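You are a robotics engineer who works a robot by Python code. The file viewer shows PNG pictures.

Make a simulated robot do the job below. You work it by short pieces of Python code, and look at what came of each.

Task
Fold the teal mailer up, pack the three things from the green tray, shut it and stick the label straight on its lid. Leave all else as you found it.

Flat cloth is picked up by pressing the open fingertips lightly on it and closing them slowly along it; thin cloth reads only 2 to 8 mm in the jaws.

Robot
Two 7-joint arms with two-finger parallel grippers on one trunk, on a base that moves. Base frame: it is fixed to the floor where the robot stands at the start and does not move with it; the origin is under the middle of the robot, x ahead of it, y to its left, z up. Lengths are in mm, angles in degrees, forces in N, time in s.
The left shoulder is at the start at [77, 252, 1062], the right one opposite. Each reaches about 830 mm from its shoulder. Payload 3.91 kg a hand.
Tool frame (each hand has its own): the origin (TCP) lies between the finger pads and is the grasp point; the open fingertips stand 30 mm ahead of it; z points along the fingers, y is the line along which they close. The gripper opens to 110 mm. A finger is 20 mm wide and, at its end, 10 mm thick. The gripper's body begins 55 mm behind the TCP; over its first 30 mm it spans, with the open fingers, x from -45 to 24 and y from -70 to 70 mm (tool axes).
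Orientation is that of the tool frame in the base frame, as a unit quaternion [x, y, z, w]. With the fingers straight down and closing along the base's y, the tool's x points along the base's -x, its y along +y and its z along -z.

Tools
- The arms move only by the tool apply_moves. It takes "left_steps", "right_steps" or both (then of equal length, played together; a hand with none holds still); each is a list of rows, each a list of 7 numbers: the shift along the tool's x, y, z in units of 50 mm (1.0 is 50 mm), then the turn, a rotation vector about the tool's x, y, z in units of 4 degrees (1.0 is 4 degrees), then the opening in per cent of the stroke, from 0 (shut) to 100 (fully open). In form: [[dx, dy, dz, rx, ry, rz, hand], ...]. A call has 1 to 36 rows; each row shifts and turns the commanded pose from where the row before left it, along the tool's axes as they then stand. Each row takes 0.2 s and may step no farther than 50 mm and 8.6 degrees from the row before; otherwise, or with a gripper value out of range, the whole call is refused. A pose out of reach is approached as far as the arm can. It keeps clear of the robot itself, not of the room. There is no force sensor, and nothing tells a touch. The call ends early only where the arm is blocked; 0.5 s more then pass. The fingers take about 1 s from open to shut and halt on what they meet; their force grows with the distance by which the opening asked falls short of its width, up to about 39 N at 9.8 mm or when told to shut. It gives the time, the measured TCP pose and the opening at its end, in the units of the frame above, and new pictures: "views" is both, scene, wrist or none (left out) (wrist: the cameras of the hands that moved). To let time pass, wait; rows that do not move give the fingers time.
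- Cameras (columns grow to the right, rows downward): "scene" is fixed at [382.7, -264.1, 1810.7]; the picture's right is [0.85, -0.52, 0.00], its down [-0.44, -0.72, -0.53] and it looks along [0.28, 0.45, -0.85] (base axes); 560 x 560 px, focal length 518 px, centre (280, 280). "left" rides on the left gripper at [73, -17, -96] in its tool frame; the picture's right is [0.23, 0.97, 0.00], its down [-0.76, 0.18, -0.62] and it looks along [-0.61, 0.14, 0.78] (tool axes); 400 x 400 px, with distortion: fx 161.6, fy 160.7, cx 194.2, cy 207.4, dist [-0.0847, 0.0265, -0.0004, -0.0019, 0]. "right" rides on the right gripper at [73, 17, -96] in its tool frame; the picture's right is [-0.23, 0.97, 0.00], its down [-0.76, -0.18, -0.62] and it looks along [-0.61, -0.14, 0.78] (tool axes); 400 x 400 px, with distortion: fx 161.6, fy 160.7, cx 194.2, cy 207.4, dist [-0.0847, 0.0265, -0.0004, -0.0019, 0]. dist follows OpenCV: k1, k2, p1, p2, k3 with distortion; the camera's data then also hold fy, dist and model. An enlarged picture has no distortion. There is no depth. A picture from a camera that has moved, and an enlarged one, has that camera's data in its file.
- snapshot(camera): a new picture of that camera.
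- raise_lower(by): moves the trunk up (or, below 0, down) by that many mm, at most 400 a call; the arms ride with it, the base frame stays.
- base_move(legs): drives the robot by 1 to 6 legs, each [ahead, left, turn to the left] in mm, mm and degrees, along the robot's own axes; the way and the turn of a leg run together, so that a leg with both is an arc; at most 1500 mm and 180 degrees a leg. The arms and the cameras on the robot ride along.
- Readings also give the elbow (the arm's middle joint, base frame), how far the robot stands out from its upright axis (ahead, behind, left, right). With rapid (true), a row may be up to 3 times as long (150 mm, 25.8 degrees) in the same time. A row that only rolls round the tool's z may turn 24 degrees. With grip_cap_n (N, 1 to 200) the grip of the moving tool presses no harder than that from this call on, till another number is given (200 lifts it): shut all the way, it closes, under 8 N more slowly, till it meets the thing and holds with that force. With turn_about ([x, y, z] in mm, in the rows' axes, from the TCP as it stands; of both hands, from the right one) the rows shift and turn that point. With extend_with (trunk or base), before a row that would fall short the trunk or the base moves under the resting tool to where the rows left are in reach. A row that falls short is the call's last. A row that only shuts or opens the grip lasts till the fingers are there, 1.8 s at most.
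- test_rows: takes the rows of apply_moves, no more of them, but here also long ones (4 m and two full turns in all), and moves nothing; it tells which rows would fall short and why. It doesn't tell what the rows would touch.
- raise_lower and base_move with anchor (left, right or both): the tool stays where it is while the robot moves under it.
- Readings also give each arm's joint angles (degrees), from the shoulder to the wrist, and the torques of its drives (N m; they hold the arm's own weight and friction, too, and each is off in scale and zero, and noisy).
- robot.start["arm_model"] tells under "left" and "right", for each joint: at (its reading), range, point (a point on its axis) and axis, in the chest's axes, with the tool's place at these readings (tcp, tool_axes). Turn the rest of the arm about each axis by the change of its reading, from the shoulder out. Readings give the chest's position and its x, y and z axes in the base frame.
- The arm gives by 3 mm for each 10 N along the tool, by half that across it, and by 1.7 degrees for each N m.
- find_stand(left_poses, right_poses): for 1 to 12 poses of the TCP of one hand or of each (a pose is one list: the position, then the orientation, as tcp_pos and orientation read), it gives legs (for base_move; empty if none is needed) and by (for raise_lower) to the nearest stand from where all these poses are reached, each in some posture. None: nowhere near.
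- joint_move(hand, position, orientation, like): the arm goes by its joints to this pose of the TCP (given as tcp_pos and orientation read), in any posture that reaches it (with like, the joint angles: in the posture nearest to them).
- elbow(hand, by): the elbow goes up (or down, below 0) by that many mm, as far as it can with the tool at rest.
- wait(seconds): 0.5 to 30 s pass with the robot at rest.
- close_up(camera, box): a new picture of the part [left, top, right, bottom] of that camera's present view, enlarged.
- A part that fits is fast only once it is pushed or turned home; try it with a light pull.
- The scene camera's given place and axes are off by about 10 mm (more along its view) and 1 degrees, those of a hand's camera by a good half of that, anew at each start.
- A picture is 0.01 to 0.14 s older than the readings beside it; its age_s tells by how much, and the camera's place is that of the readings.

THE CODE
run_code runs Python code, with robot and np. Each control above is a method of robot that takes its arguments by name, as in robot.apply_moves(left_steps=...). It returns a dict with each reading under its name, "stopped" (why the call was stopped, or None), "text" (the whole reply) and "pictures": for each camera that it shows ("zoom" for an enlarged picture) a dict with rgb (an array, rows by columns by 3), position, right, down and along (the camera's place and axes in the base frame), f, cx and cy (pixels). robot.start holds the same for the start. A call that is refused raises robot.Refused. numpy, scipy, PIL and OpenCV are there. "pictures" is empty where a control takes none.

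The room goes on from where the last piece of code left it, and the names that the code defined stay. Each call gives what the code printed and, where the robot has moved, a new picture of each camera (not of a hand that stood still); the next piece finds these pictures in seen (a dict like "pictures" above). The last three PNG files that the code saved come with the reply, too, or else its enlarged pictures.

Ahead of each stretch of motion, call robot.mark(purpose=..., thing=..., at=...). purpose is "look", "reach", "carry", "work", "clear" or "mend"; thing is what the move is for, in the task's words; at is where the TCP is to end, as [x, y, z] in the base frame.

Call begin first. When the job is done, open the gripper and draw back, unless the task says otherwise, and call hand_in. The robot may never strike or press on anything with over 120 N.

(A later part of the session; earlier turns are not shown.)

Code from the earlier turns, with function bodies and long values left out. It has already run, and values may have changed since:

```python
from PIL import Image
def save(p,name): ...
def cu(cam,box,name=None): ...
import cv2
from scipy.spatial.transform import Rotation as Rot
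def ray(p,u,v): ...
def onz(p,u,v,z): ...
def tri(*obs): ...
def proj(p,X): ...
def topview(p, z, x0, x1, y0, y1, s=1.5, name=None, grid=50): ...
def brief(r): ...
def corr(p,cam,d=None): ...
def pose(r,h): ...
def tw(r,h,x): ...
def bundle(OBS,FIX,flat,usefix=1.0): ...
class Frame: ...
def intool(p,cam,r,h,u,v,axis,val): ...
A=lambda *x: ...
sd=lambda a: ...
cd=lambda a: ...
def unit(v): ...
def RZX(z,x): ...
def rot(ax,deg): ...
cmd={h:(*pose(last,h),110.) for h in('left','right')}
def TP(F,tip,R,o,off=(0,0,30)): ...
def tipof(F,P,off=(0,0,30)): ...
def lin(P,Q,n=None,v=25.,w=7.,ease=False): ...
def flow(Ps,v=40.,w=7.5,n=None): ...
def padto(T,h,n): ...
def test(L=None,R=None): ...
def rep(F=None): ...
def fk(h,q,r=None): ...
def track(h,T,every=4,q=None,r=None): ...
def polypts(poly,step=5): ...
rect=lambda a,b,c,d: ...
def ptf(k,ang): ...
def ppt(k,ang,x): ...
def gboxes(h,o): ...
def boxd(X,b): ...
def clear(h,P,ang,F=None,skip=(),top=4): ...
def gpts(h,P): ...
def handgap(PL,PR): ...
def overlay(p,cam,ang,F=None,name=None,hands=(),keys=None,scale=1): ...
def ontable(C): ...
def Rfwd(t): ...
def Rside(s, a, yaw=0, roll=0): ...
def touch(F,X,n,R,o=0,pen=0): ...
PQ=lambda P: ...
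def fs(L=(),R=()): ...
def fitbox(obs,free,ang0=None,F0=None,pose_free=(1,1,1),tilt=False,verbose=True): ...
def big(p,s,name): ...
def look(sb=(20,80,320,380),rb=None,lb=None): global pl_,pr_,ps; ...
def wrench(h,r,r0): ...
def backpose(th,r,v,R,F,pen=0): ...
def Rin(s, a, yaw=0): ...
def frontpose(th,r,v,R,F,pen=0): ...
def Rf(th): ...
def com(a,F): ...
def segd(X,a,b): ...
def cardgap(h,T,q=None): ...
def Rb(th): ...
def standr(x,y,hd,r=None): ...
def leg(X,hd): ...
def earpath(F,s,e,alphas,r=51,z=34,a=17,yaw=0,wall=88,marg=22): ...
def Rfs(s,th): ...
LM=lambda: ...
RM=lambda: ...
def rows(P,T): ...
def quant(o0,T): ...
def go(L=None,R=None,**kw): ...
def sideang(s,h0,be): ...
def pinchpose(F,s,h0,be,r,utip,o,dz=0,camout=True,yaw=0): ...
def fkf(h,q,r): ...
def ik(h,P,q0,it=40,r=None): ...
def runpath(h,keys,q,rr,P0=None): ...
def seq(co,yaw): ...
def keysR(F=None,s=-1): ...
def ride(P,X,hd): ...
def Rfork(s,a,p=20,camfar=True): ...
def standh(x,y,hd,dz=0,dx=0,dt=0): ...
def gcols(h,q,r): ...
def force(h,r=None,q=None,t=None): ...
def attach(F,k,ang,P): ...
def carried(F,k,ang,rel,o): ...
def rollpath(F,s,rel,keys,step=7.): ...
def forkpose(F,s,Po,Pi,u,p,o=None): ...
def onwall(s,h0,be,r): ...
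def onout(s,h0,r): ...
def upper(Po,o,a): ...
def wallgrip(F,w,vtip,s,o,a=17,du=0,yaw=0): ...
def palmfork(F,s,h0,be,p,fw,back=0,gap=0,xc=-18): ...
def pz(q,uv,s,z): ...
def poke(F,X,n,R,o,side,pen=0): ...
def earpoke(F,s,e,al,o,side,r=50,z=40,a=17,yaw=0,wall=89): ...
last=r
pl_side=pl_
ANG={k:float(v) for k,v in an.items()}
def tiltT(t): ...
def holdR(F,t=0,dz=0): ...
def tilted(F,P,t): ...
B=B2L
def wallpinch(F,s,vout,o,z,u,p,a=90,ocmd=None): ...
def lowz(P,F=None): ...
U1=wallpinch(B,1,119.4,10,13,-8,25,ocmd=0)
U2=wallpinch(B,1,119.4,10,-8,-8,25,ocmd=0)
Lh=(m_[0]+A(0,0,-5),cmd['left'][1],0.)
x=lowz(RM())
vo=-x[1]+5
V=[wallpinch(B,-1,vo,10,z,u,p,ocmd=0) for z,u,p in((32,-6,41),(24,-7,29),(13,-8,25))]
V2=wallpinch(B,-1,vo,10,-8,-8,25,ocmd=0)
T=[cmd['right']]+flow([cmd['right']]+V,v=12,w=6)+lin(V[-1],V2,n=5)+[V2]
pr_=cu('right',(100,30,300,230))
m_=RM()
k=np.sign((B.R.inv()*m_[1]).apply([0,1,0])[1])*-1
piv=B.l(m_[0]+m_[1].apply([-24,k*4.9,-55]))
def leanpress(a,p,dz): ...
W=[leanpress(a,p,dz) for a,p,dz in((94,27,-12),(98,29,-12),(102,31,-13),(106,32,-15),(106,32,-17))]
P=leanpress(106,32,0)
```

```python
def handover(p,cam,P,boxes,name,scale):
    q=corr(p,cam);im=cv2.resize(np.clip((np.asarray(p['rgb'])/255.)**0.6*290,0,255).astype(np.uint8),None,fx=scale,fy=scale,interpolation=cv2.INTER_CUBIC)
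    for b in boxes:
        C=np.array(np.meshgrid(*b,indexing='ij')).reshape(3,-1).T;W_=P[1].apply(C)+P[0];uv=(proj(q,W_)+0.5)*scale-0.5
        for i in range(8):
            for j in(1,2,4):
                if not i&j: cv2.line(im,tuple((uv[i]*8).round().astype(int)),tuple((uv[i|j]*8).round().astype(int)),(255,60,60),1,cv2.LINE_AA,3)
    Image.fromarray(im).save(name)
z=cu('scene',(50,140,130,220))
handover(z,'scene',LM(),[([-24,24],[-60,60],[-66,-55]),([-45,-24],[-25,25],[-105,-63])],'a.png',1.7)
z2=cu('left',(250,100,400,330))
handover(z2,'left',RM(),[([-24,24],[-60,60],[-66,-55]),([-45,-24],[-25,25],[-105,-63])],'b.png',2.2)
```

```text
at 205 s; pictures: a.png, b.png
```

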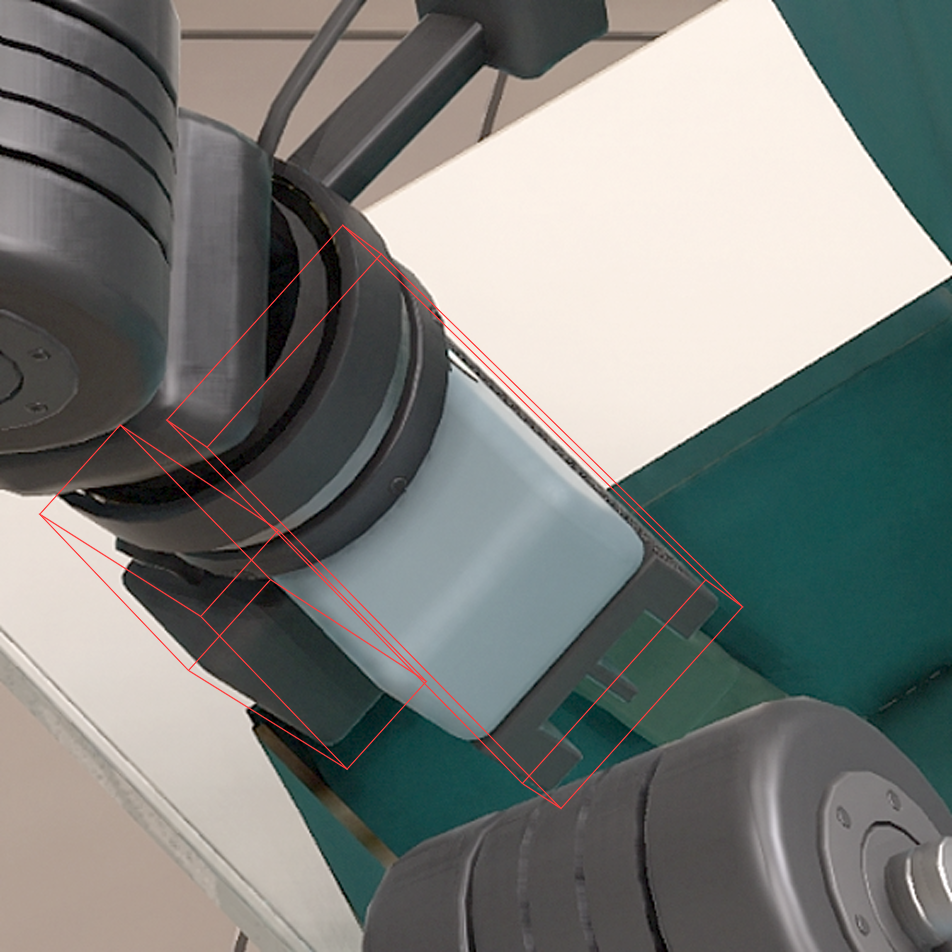

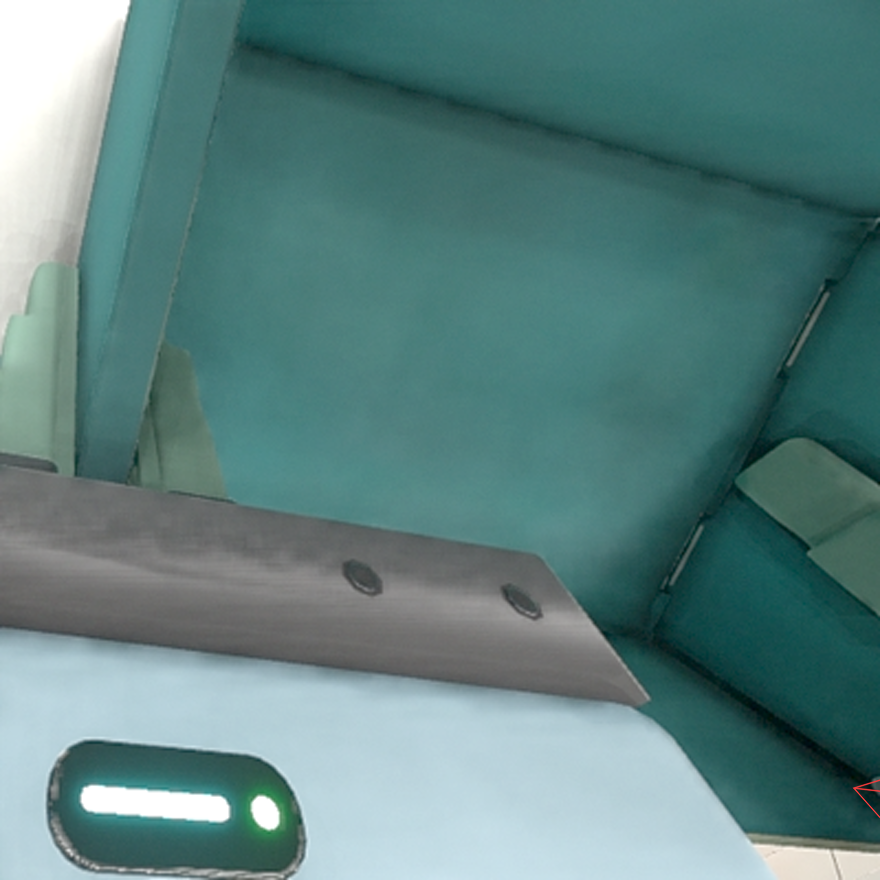

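```python
robot.mark(purpose='work',thing='right side wall of the teal mailer',at=[float(v) for v in W[-1][0]])
go(R=W+[W[-1]])
print(force('left'),force('right'),B.l(RM()[0]+RM()[1].apply([-24,k*last['right_opening']/2,-55])))
look(sb=(70,150,230,310),lb=(290,130,400,240))
pr_=cu('right',(100,0,300,200));big(pr_,2.2,'b.png')
```

```text
left tip [ -4.  115.9  12.2] err [-2.8 -0.6  5.7] rot [0.5 1.5 1.1] open 8.7 J [ 114   -6  -62   58   50  -92 -139] elb [-325.  291.  122.]
right tip [   1.9 -120.    19.3] err [-6.1  0.8 17.4] rot [1.8 2.9 1.8] open 26.9 J [ 109   43  -64  104   51 -108 -123] elb [-214. -351.  110.]
t 206.0 chest [-111.2, 419.6, 1070.4]
(array([5.4, 3.2, 3.3]), array([-2.21, -2.59, -3.33,  2.01,  0.86, -0.41, -0.45])) (array([-14.7,   0.7,  31. ]), array([-13.84,   1.41, -10.76,  -4.54,  -0.48,   0.43,   0.51])) [ -60.31 -120.55   83.34]
at 206 s; pictures: scene, right, a.png, c.png, b.png
```

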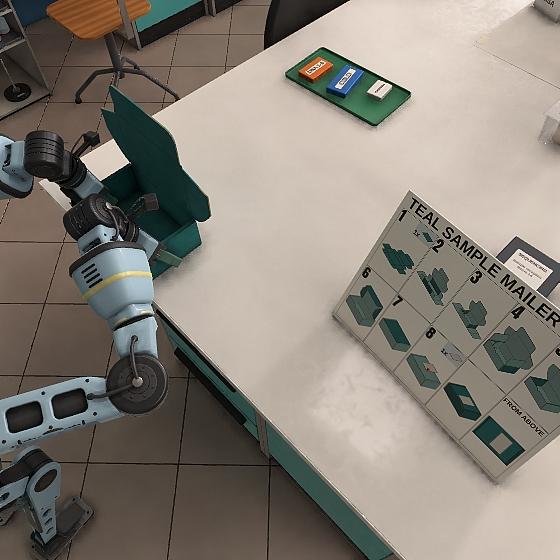

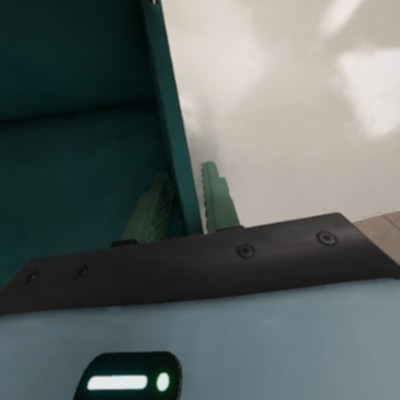

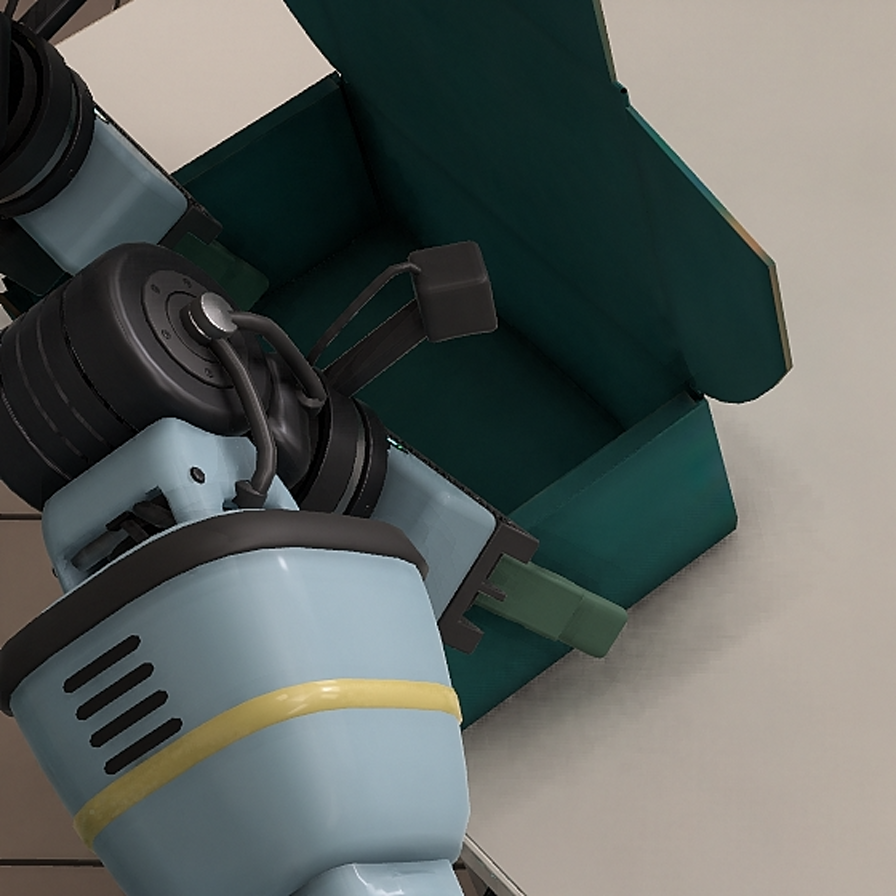

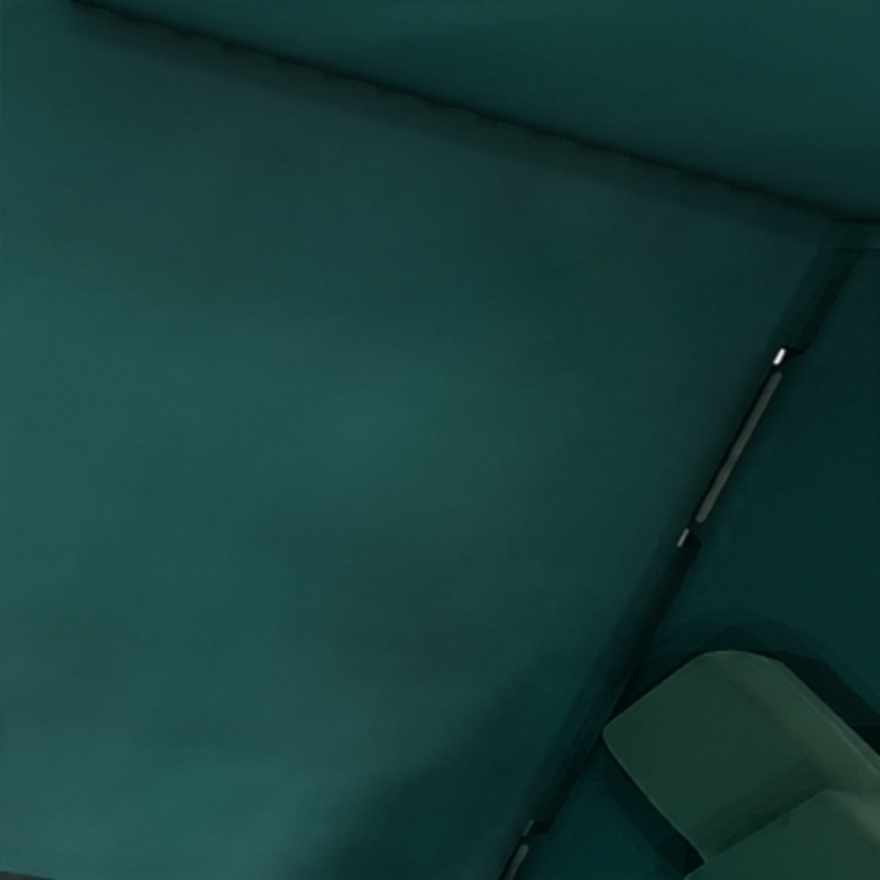

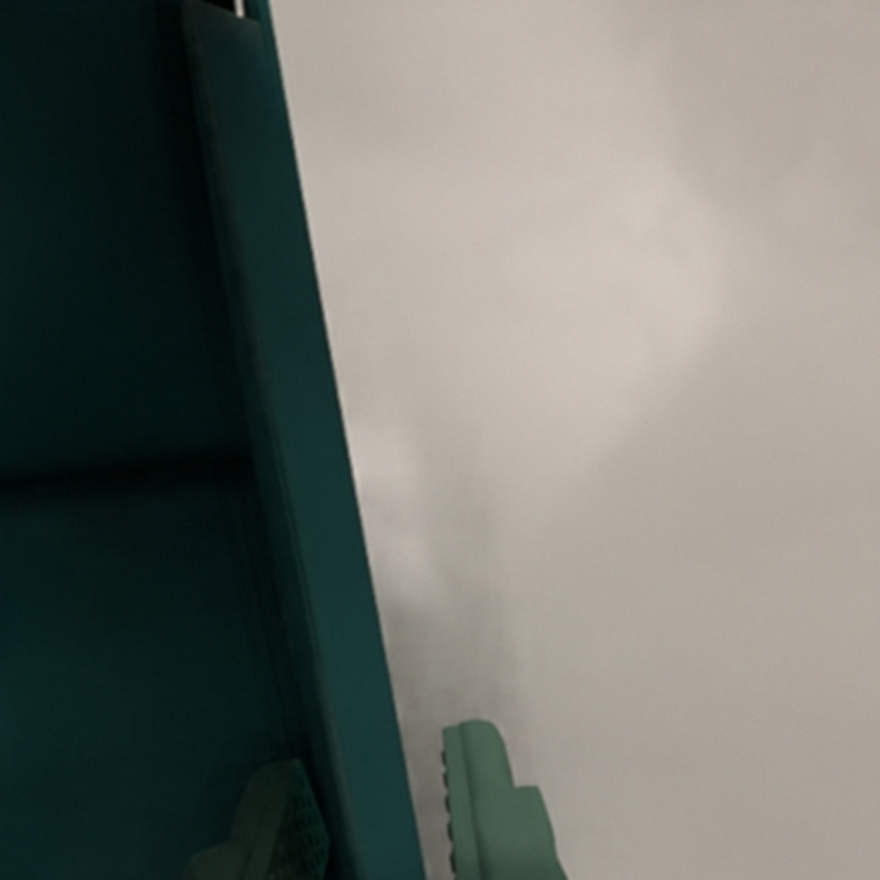

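```python
def bright(z,name,size=900,g=0.55,k=340):
    a=np.asarray(z['rgb']).astype(float);Image.fromarray(np.clip((a/255)**g*k,0,255).astype(np.uint8)).resize((size,size),Image.BICUBIC).save(name)
z=cu('left',(362,160,400,198));bright(z,'a.png')
z=cu('left',(345,205,385,245));bright(z,'b.png')
z=cu('right',(130,0,190,60));bright(z,'c.png')
```

```text
at 206 s; pictures: a.png, b.png, c.png
```

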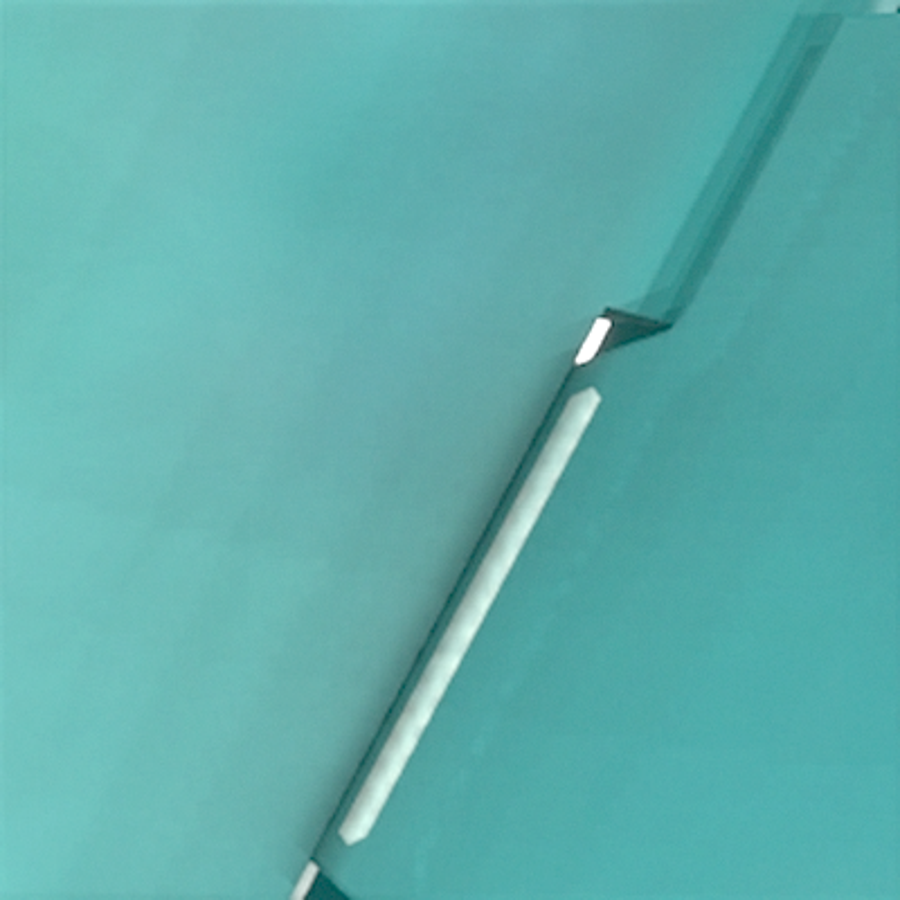

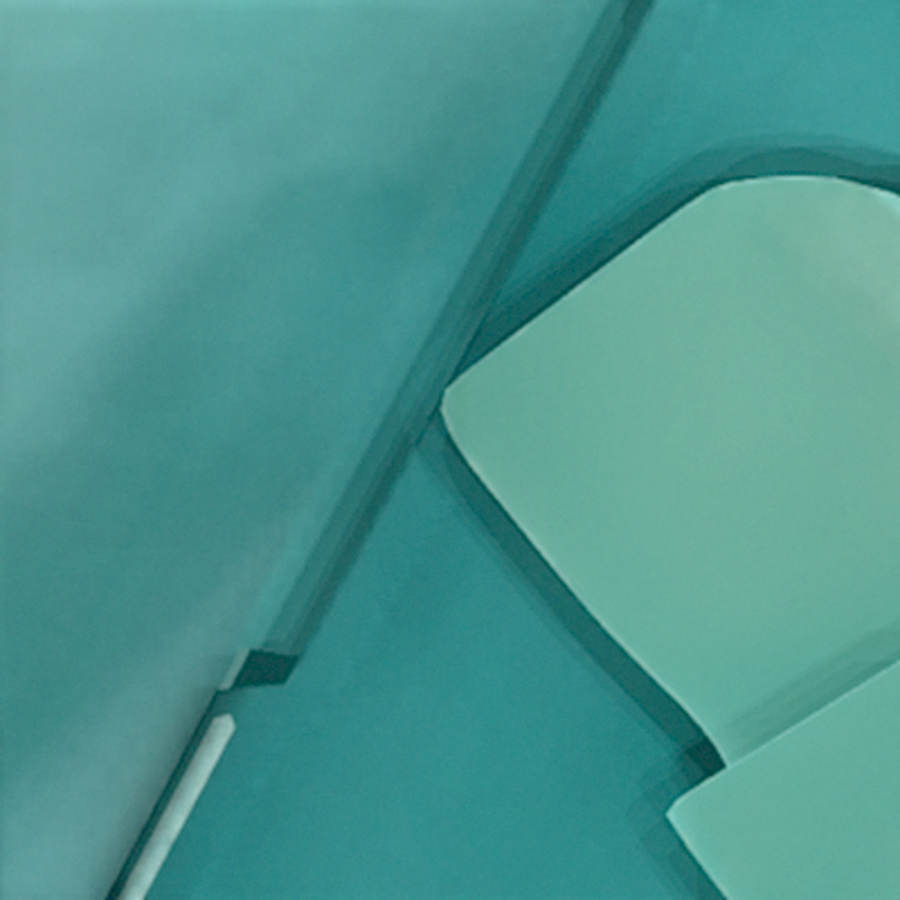

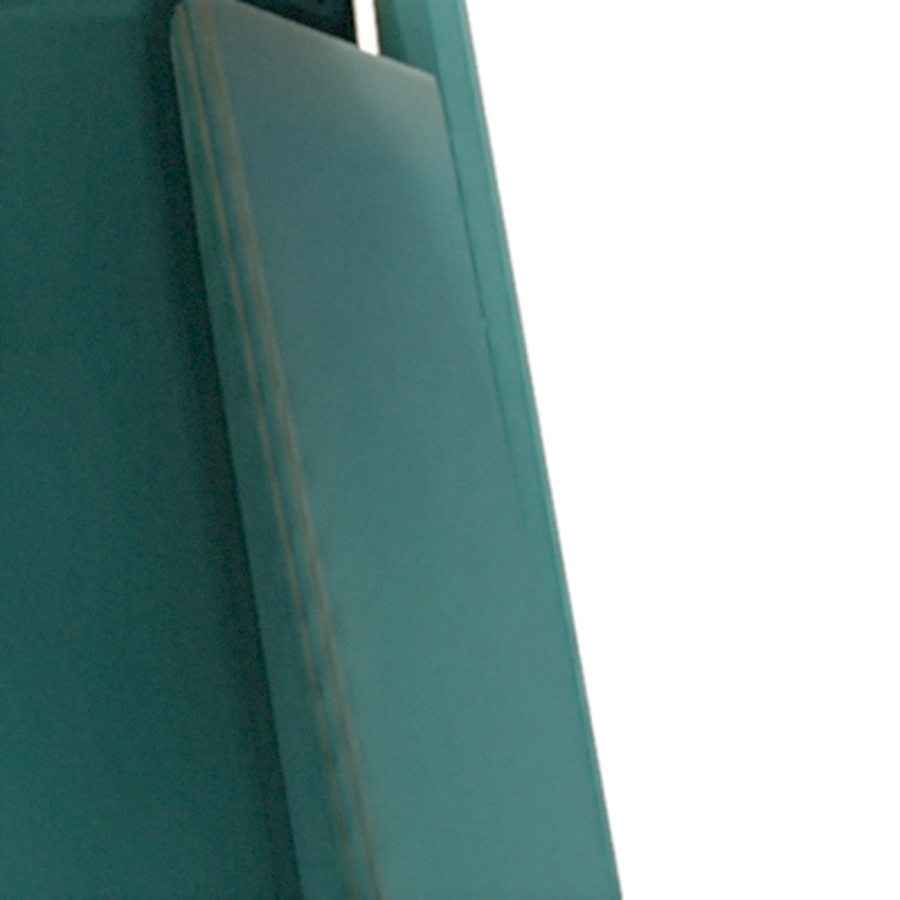

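```python
Pz=(cmd['right'][0],cmd['right'][1],0.)
Pu=(cmd['right'][0]+A(0,0,10),cmd['right'][1],0.)
robot.mark(purpose='work',thing='right side wall of the teal mailer',at=[float(v) for v in Pz[0]])
go(R=[Pz,Pz,Pz],grip_cap_n=14)
print(force('left'),force('right'),B.l(RM()[0]+RM()[1].apply([-24,k*last['right_opening']/2,-55])))
z=cu('left',(362,160,400,198));bright(z,'a.png',700)
z=cu('left',(345,205,385,245));bright(z,'b.png',700)
```

```text
left tip [ -4.3 115.9  12.4] err [-3.2 -0.5  5.9] rot [0.3 1.3 1.2] open 8.7 J [ 114   -6  -62   59   50  -92 -139] elb [-321.  294.  122.]
right tip [   1.9 -119.7   18.8] err [-6.2  1.3 16.9] rot [2.  2.6 1.2] open 23.5 J [ 109   43  -64  104   50 -108 -122] elb [-213. -351.  109.]
t 207.3 chest [-111.3, 419.8, 1070.5]
(array([4.7, 3.2, 3.4]), array([-2.07, -2.57, -3.39,  1.72,  0.86, -0.35, -0.55])) (array([-13.1,   2.1,  32. ]), array([-14.55,   1.93, -11.39,  -4.64,  -0.2 ,  -0.03,   0.26])) [ -60.74 -118.12   82.17]
at 207 s; pictures: scene, right, a.png, b.png
```

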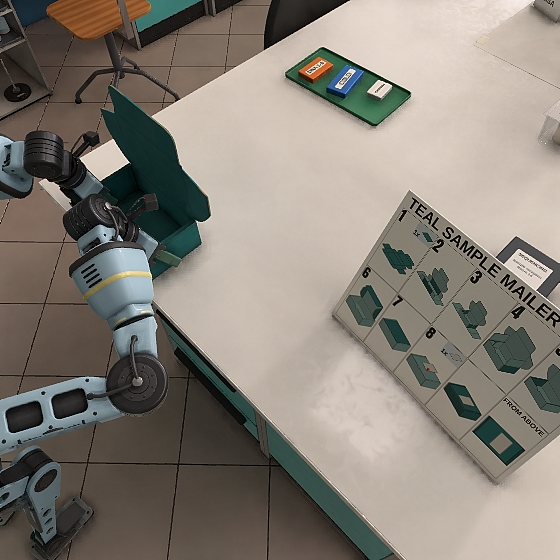

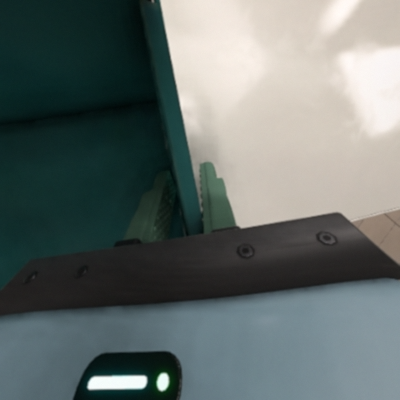

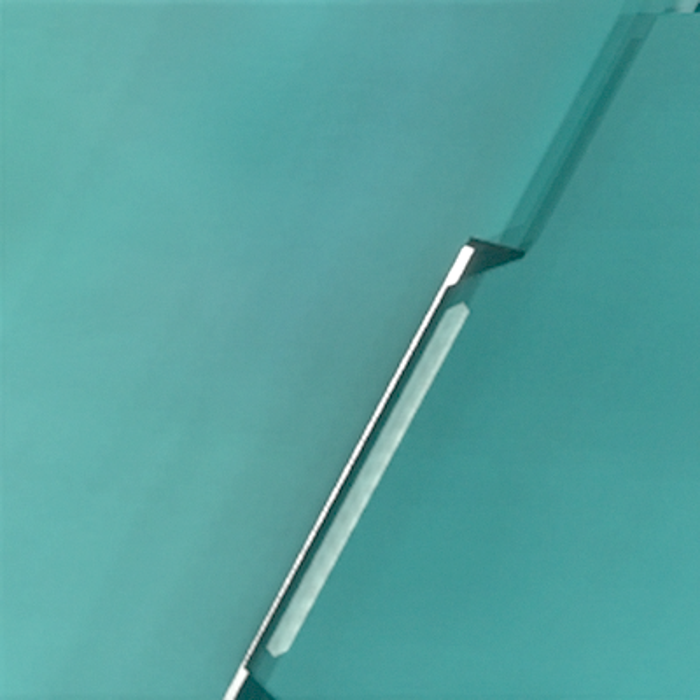

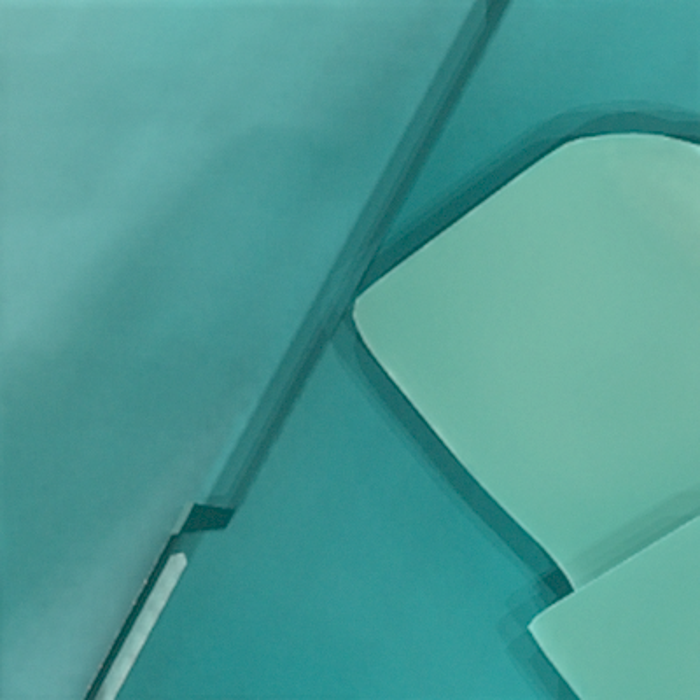

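```python
Pz2=(cmd['right'][0]+B.R.apply([-4,0,-12]),cmd['right'][1],0.)
robot.mark(purpose='work',thing='right side wall of the teal mailer',at=[float(v) for v in Pz2[0]])
go(R=lin(cmd['right'],Pz2,n=3),grip_cap_n=9)
print(last['stopped'],force('left'),force('right'),B.l(RM()[0]+RM()[1].apply([-24,k*last['right_opening']/2,-55])))
z=cu('left',(362,160,400,198));bright(z,'a.png',700)
z=cu('left',(345,205,385,245));bright(z,'b.png',700)
```

```text
left tip [ -4.3 115.9  12.3] err [-3.1 -0.5  5.8] rot [0.3 1.5 1.2] open 8.7 J [ 114   -6  -62   59   50  -92 -139] elb [-321.  294.  122.]
right tip [   2.2 -119.7   16.9] err [-1.9  1.2 27. ] rot [2.3 2.7 1. ] open 23.5 J [ 109   43  -64  104   50 -109 -122] elb [-213. -349.  107.]
t 208.1 chest [-111.2, 419.9, 1070.6]
None (array([4.2, 3.2, 3.5]), array([-2.  , -2.46, -3.52,  1.74,  0.8 , -0.22, -0.53])) (array([-1.4, -0.5, 51.2]), array([-26.26,  -0.58, -18.81,  -2.64,   3.31,  -0.42,   0.31])) [ -60.32 -118.17   80.31]
at 208 s; pictures: scene, a.png, b.png
```

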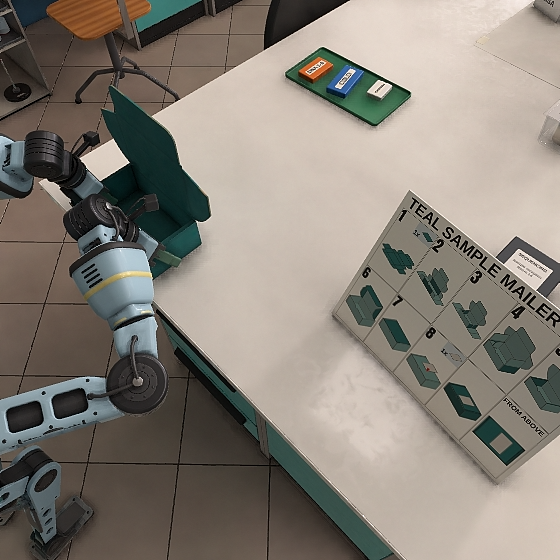

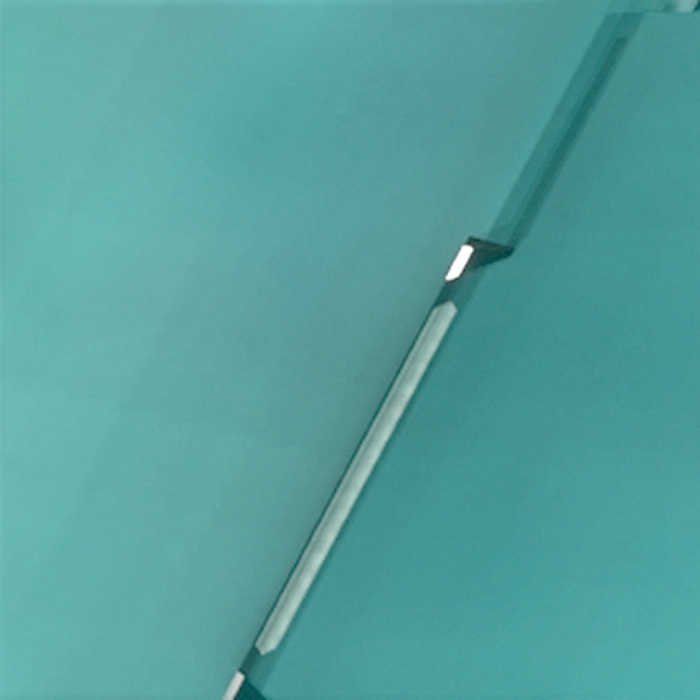

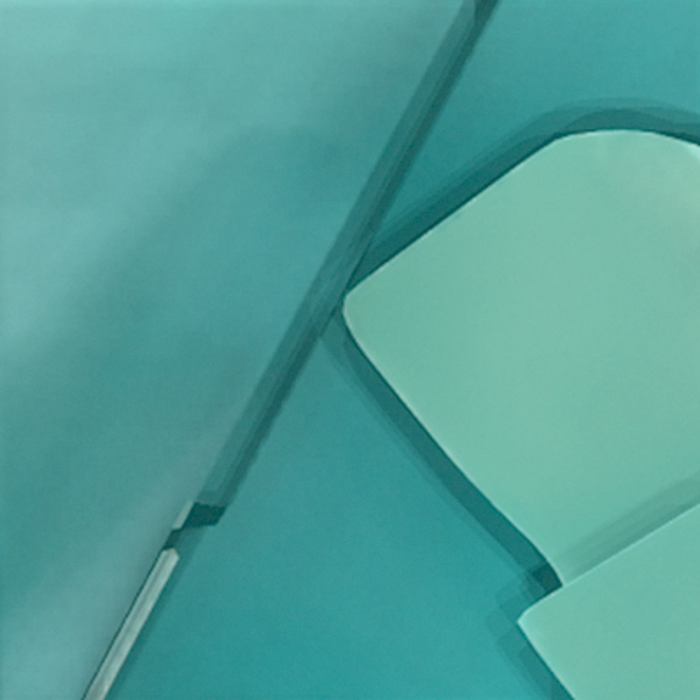

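```python
pv=B.w([-60,-118,80-27]);Rl=Rot.from_rotvec(B.R.apply([-np.radians(5),0,0]))
c_=cmd['right'];Pz3=(pv+Rl.apply(c_[0]-pv)+A(0,0,-4),Rl*c_[1],0.)
print((B.R.inv()*Pz3[1]).apply([0,0,1]),(B.R.inv()*c_[1]).apply([0,0,1]),test(R=[Pz3]))
robot.mark(purpose='work',thing='right side wall of the teal mailer',at=[float(v) for v in Pz3[0]])
go(R=lin(c_,Pz3,n=3),grip_cap_n=14)
print(last['stopped'],force('left'),force('right'),B.l(RM()[0]+RM()[1].apply([-24,k*last['right_opening']/2,-55])))
z=cu('left',(362,160,400,198));bright(z,'a.png',700)
z=cu('left',(345,205,385,245));bright(z,'b.png',700)
```

```text
[ 0.53 -0.3  -0.79] [ 0.53 -0.23 -0.82] every row is in reach
STOPPED stopped in row 3 (right hand): the arm was blocked; the commanded pose is now the measured one
clock: 209.0
left_tcp_pos: [449.3, 632.8, 943.1]
left_orientation: [0.974, 0.108, 0.199, -0.024]
left_opening: 8.7
left_joint angles: [114.1, -6.2, -61.8, 58.2, 50.6, -92.5, -139.1]
left_joint torques: [21.61, -2.23, 4.44, 3.71, 0.17, -0.1, -0.16]
left_elbow: [110.3, 745.2, 1029.8]
right_tcp_pos: [496.6, 407.3, 946.4]
right_orientation: [0.955, 0.136, 0.25, 0.081]
right_opening: 22.7
right_joint angles: [108.8, 42.6, -63.1, 103.5, 51.8, -108.7, -122.4]
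right_joint torques: [13.65, 2.13, 4.8, 0.77, -0.19, -0.17, -0.52]
right_elbow: [347.2, 139.6, 1014.1]
right joints allow a turn about the tool's z of: [300.0, -50.0]
trunk travel left (down, up): [-323.0, 192.0]
robot x, y, heading: [-158.0, 391.4, 27.1]
stands out: [703.0, 312.0, 313.0, 535.0]
chest position: [-109.9, 419.5, 1071.0]
chest axes: [[0.7525, 0.3833, -0.5355], [-0.454, 0.891, -0.0002], [0.4771, 0.2432, 0.8445]]
stopped in row 3 (right hand): the arm was blocked; the commanded pose is now the measured one
left tip [ -1.  116.   12.5] err [ 0.4 -0.4  6.1] rot [0.2 1.9 1.4] open 8.7 J [ 114   -6  -62   58   51  -92 -139] elb [-323.  292.  127.]
right tip [   3.7 -120.2   17.5] err [0. 0. 0.] rot [0. 0. 0.] open 22.7 J [ 109   43  -63  104   52 -109 -122] elb [-209. -348.  111.]
t 209.0 chest [-109.9, 419.5, 1071.0]
stopped in row 3 (right hand): the arm was blocked; the commanded pose is now the measured one (array([ 2.8,  0.3, -3.1]), array([ 2.29, -1.07, -1.41,  0.85,  0.03, -0.31, -0.16])) (array([-0.1,  1.7,  5.5]), array([-2.62,  1.  , -2.79, -0.22, -0.2 , -0.21, -0.52])) [ -57.35 -118.89   82.39]
at 209 s; pictures: scene, a.png, b.png
```

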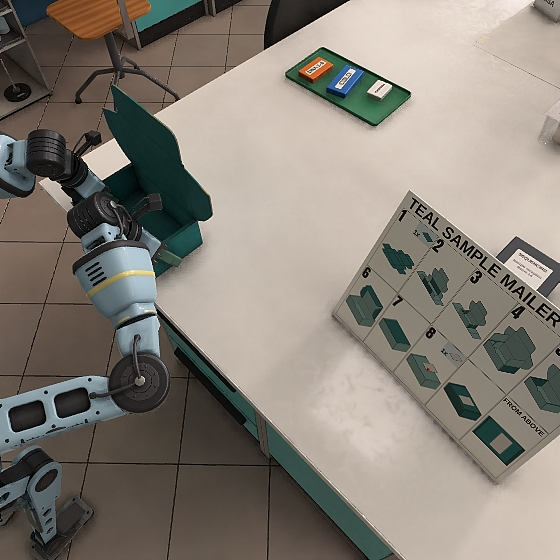

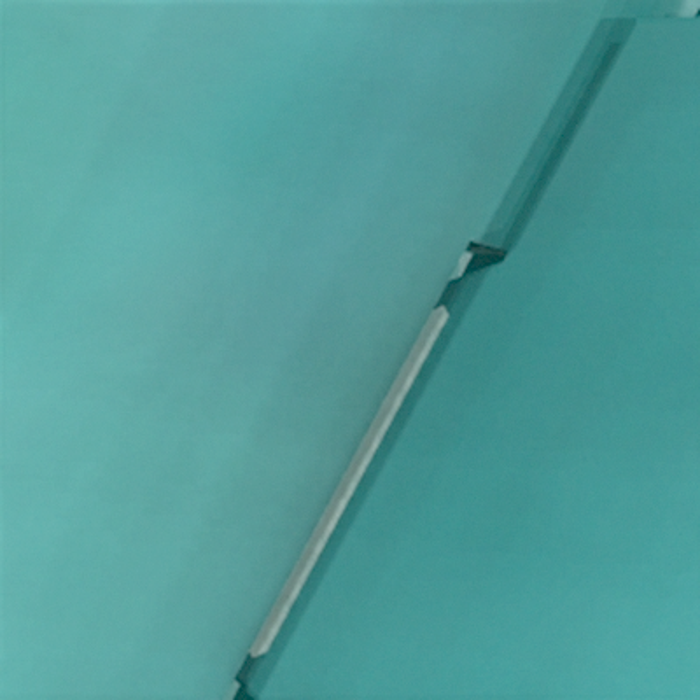

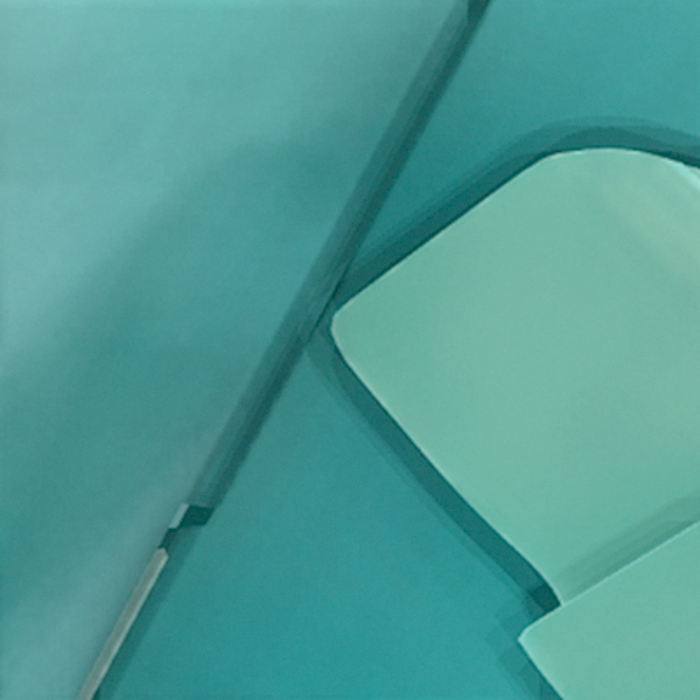

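```python
cmd['left']=(LM()[0],LM()[1],0.)
m_=RM();o_=last['right_opening']
ti=B.l(m_[0]+m_[1].apply([-10,-k*o_/2,30]));po=B.l(m_[0]+m_[1].apply([-22,k*o_/2,-55]));ya=(B.R.inv()*m_[1]).apply([0,k,0]);print(ti,po,ya,np.degrees(np.arctan2(ya[2],-ya[1])))
vin=ti[1];zc=po[2]-(vin-1-po[1])*ya[2]/-ya[1];print(vin,zc)
def leanpress2(a,p,u,dz):
    dep=85*cd(p)-12*sd(p);l=a-90;yi=dep*np.tan(np.radians(l))+1/cd(l);o=yi+10.5*cd(l)
    return TP(B,A(u,vin-1,zc+dz),Rfork(-1,a,p),o,off=(-22,-k*o/2+k*yi,-55))
Wa=leanpress2(111,31,-47,1.5)
print(Wa[2],B.l(Wa[0]+Wa[1].apply([-10,-k*Wa[2]/2,30])),test(R=lin(cmd['right'],Wa,n=3)),handgap(LM(),Wa))
Wm=(cmd['right'][0]+A(0,0,1),cmd['right'][1],27.)
robot.mark(purpose='mend',thing='right side wall of the teal mailer',at=[float(v) for v in Wa[0]])
go(R=[Wm]+lin(Wm,Wa,n=3)+[Wa],grip_cap_n=200)
m_=RM();o_=last['right_opening'];ya=(B.R.inv()*m_[1]).apply([0,k,0]);print(np.degrees(np.arctan2(ya[2],-ya[1])),B.l(m_[0]+m_[1].apply([-10,-k*o_/2,30])),force('right'))
z=cu('left',(362,160,400,198));bright(z,'a.png',700)
z=cu('left',(345,205,385,245));bright(z,'b.png',700)
```

```text
[  -5.47 -110.48   10.46] [ -55.58 -118.63   83.3 ] [ 0.03 -0.97  0.22] 12.879357026331464
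-110.48351095200455 81.6701801940377
36.469318741849406 [   7.06 -110.48   11.36] every row is in reach (56.4, 'wrist')
left tip [ -3.7 116.2  11.9] err [-2.4 -0.  -0.5] rot [0.1 0.6 0.7] open 8.7 J [ 114   -7  -62   57   51  -93 -139] elb [-324.  292.  122.]
right tip [  12.2 -123.7   24. ] err [-3.5  2.1  1.2] rot [-0.6 -0.   0.5] open 37.2 J [ 116   41  -75  102   50 -109 -121] elb [-204. -339.  136.]
t 210.2 chest [-110.2, 419.1, 1070.8]
21.649453839011592 [   3.55 -108.39   12.36] (array([-9.4,  2.3,  7.3]), array([-2.34,  1.87, -2.81, -2.57, -1.13,  0.17,  0.11]))
at 210 s; pictures: scene, right, a.png, b.png
```

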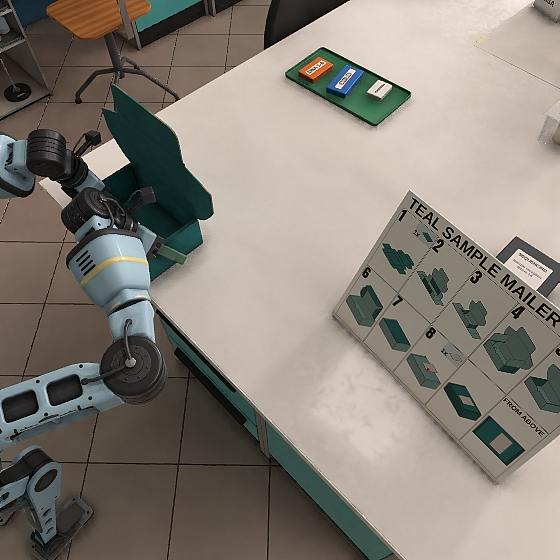

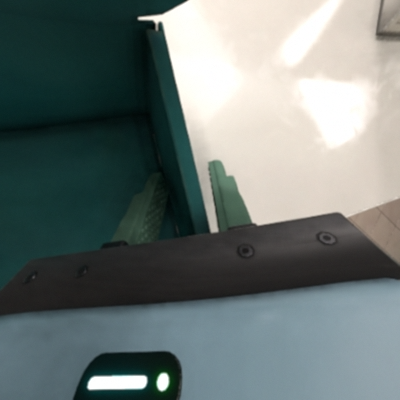

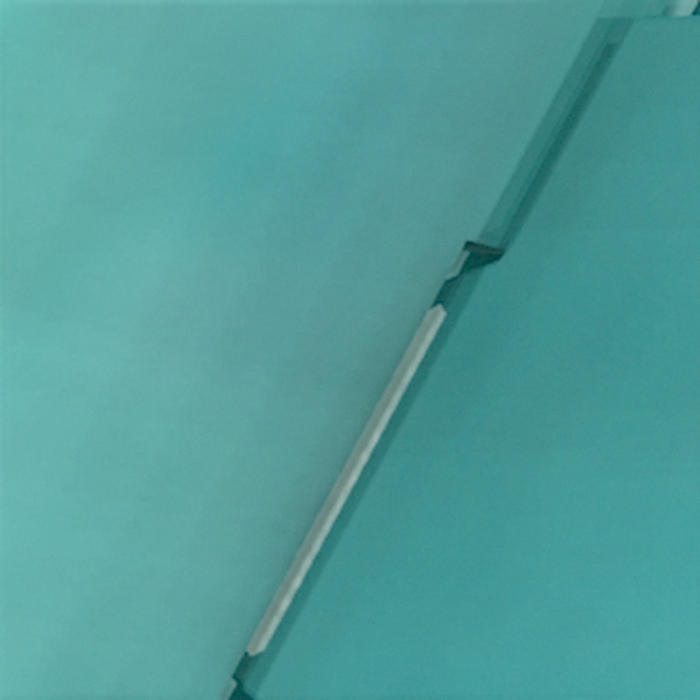

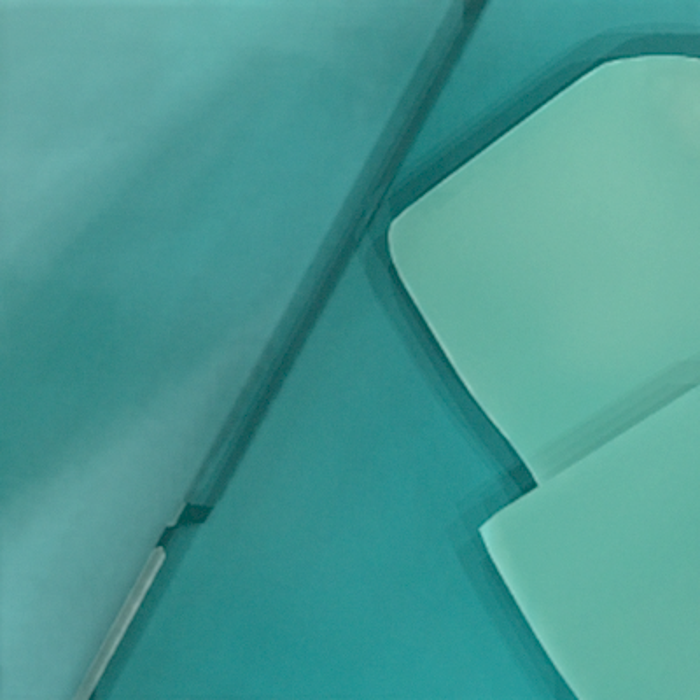

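```python
Wb=leanpress2(110,30,-44,7);Wc=leanpress2(110,30,-24,3);Wd=leanpress2(110,30,-24,-19)
T=flow([cmd['right'],Wb,Wc],n=4)+lin(Wc,Wd,n=5)+[Wd]
print(test(R=T),clear('right',Wc,ANG,top=30,skip=[('',x) for x in('inR','spR','outR','feR','beR','front','base','table')])[:3])
robot.mark(purpose='work',thing='right side wall of the teal mailer',at=[float(v) for v in Wc[0]])
go(R=T)
m_=RM();o_=last['right_opening'];print(B.l(m_[0]+m_[1].apply([-10,-k*o_/2,30])),B.l(m_[0]+m_[1].apply([-22,k*(o_/2-10),-55])),force('right'))
z=cu('left',(340,150,400,250));bright(z,'a.png',800)
```

```text
every row is in reach [(12.9, 'cam', 'lid'), (13.2, 'cam', 'flR'), (28.9, 'tip-1', 'back')]
left tip [ -3.5 116.2  11.4] err [-2.2 -0.1 -1. ] rot [0.  0.7 1.3] open 8.7 J [ 114   -7  -62   57   51  -93 -138] elb [-321.  288.  122.]
right tip [  33.5 -123.9   16.5] err [-3.2  1.9 15.8] rot [-0.9  2.   0.2] open 36.7 J [ 120   40  -79   94   54 -105 -124] elb [-198. -329.  148.]
t 212.4 chest [-110.3, 419.9, 1068.7]
[  24.44 -108.62    5.61] [ -25.88 -109.54   80.1 ] (array([-7.3,  0.2, 31.1]), array([-16.12,   0.66, -10.53,  -1.38,   1.09,   0.95,   0.46]))
at 212 s; pictures: scene, right, a.png
```

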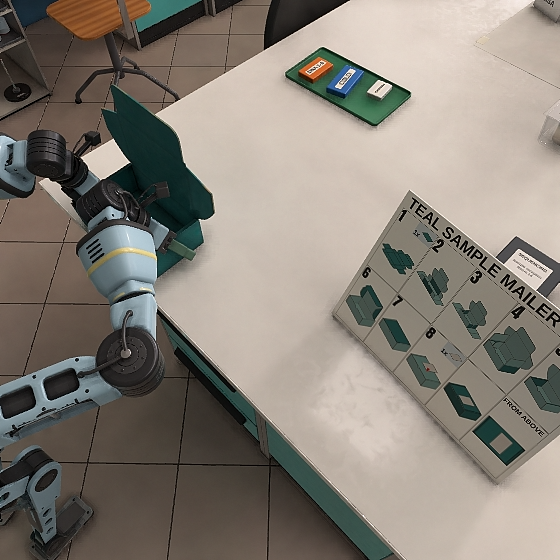

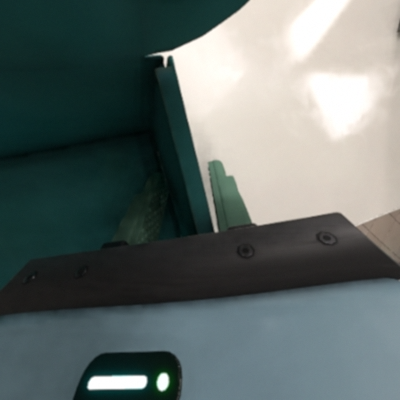

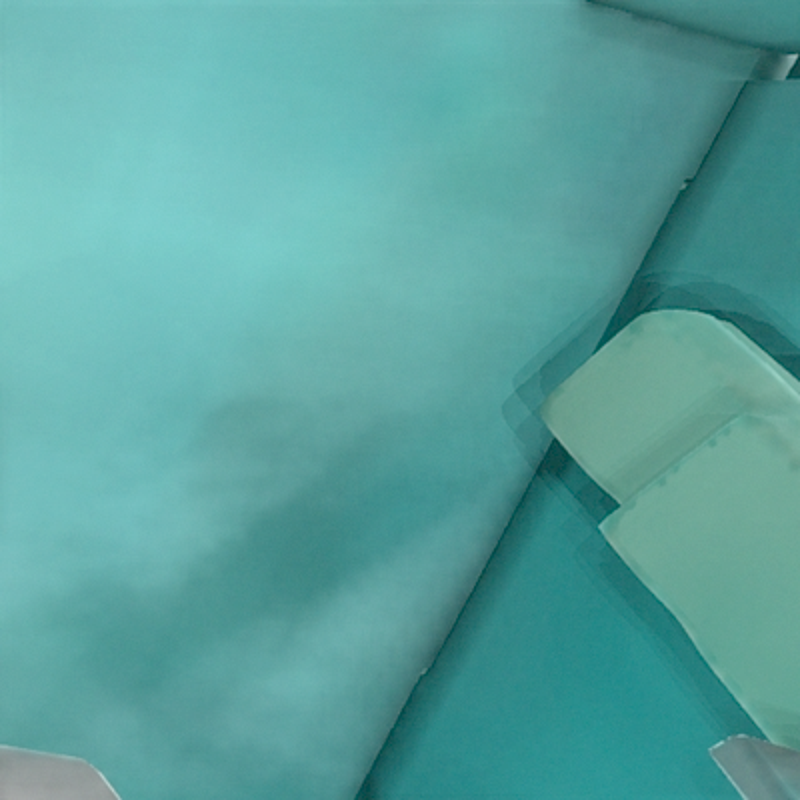

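```python
z=cu('scene',(0,400,160,560));bright(z,'a.png',900,0.7,300);zleg=z
z=cu('scene',(40,0,300,140));bright(z,'b.png',1000,0.7,300);zch=z;print(np.asarray(z['rgb']).shape)
im=np.asarray(pl_side['rgb']);Image.fromarray(np.clip((im[:230,:200]/255.)**0.6*280,0,255).astype(np.uint8)).resize((1000,1150),Image.BICUBIC).save('c.png')
```

```text
(560, 560, 3)
at 212 s; pictures: a.png, b.png, c.png
```

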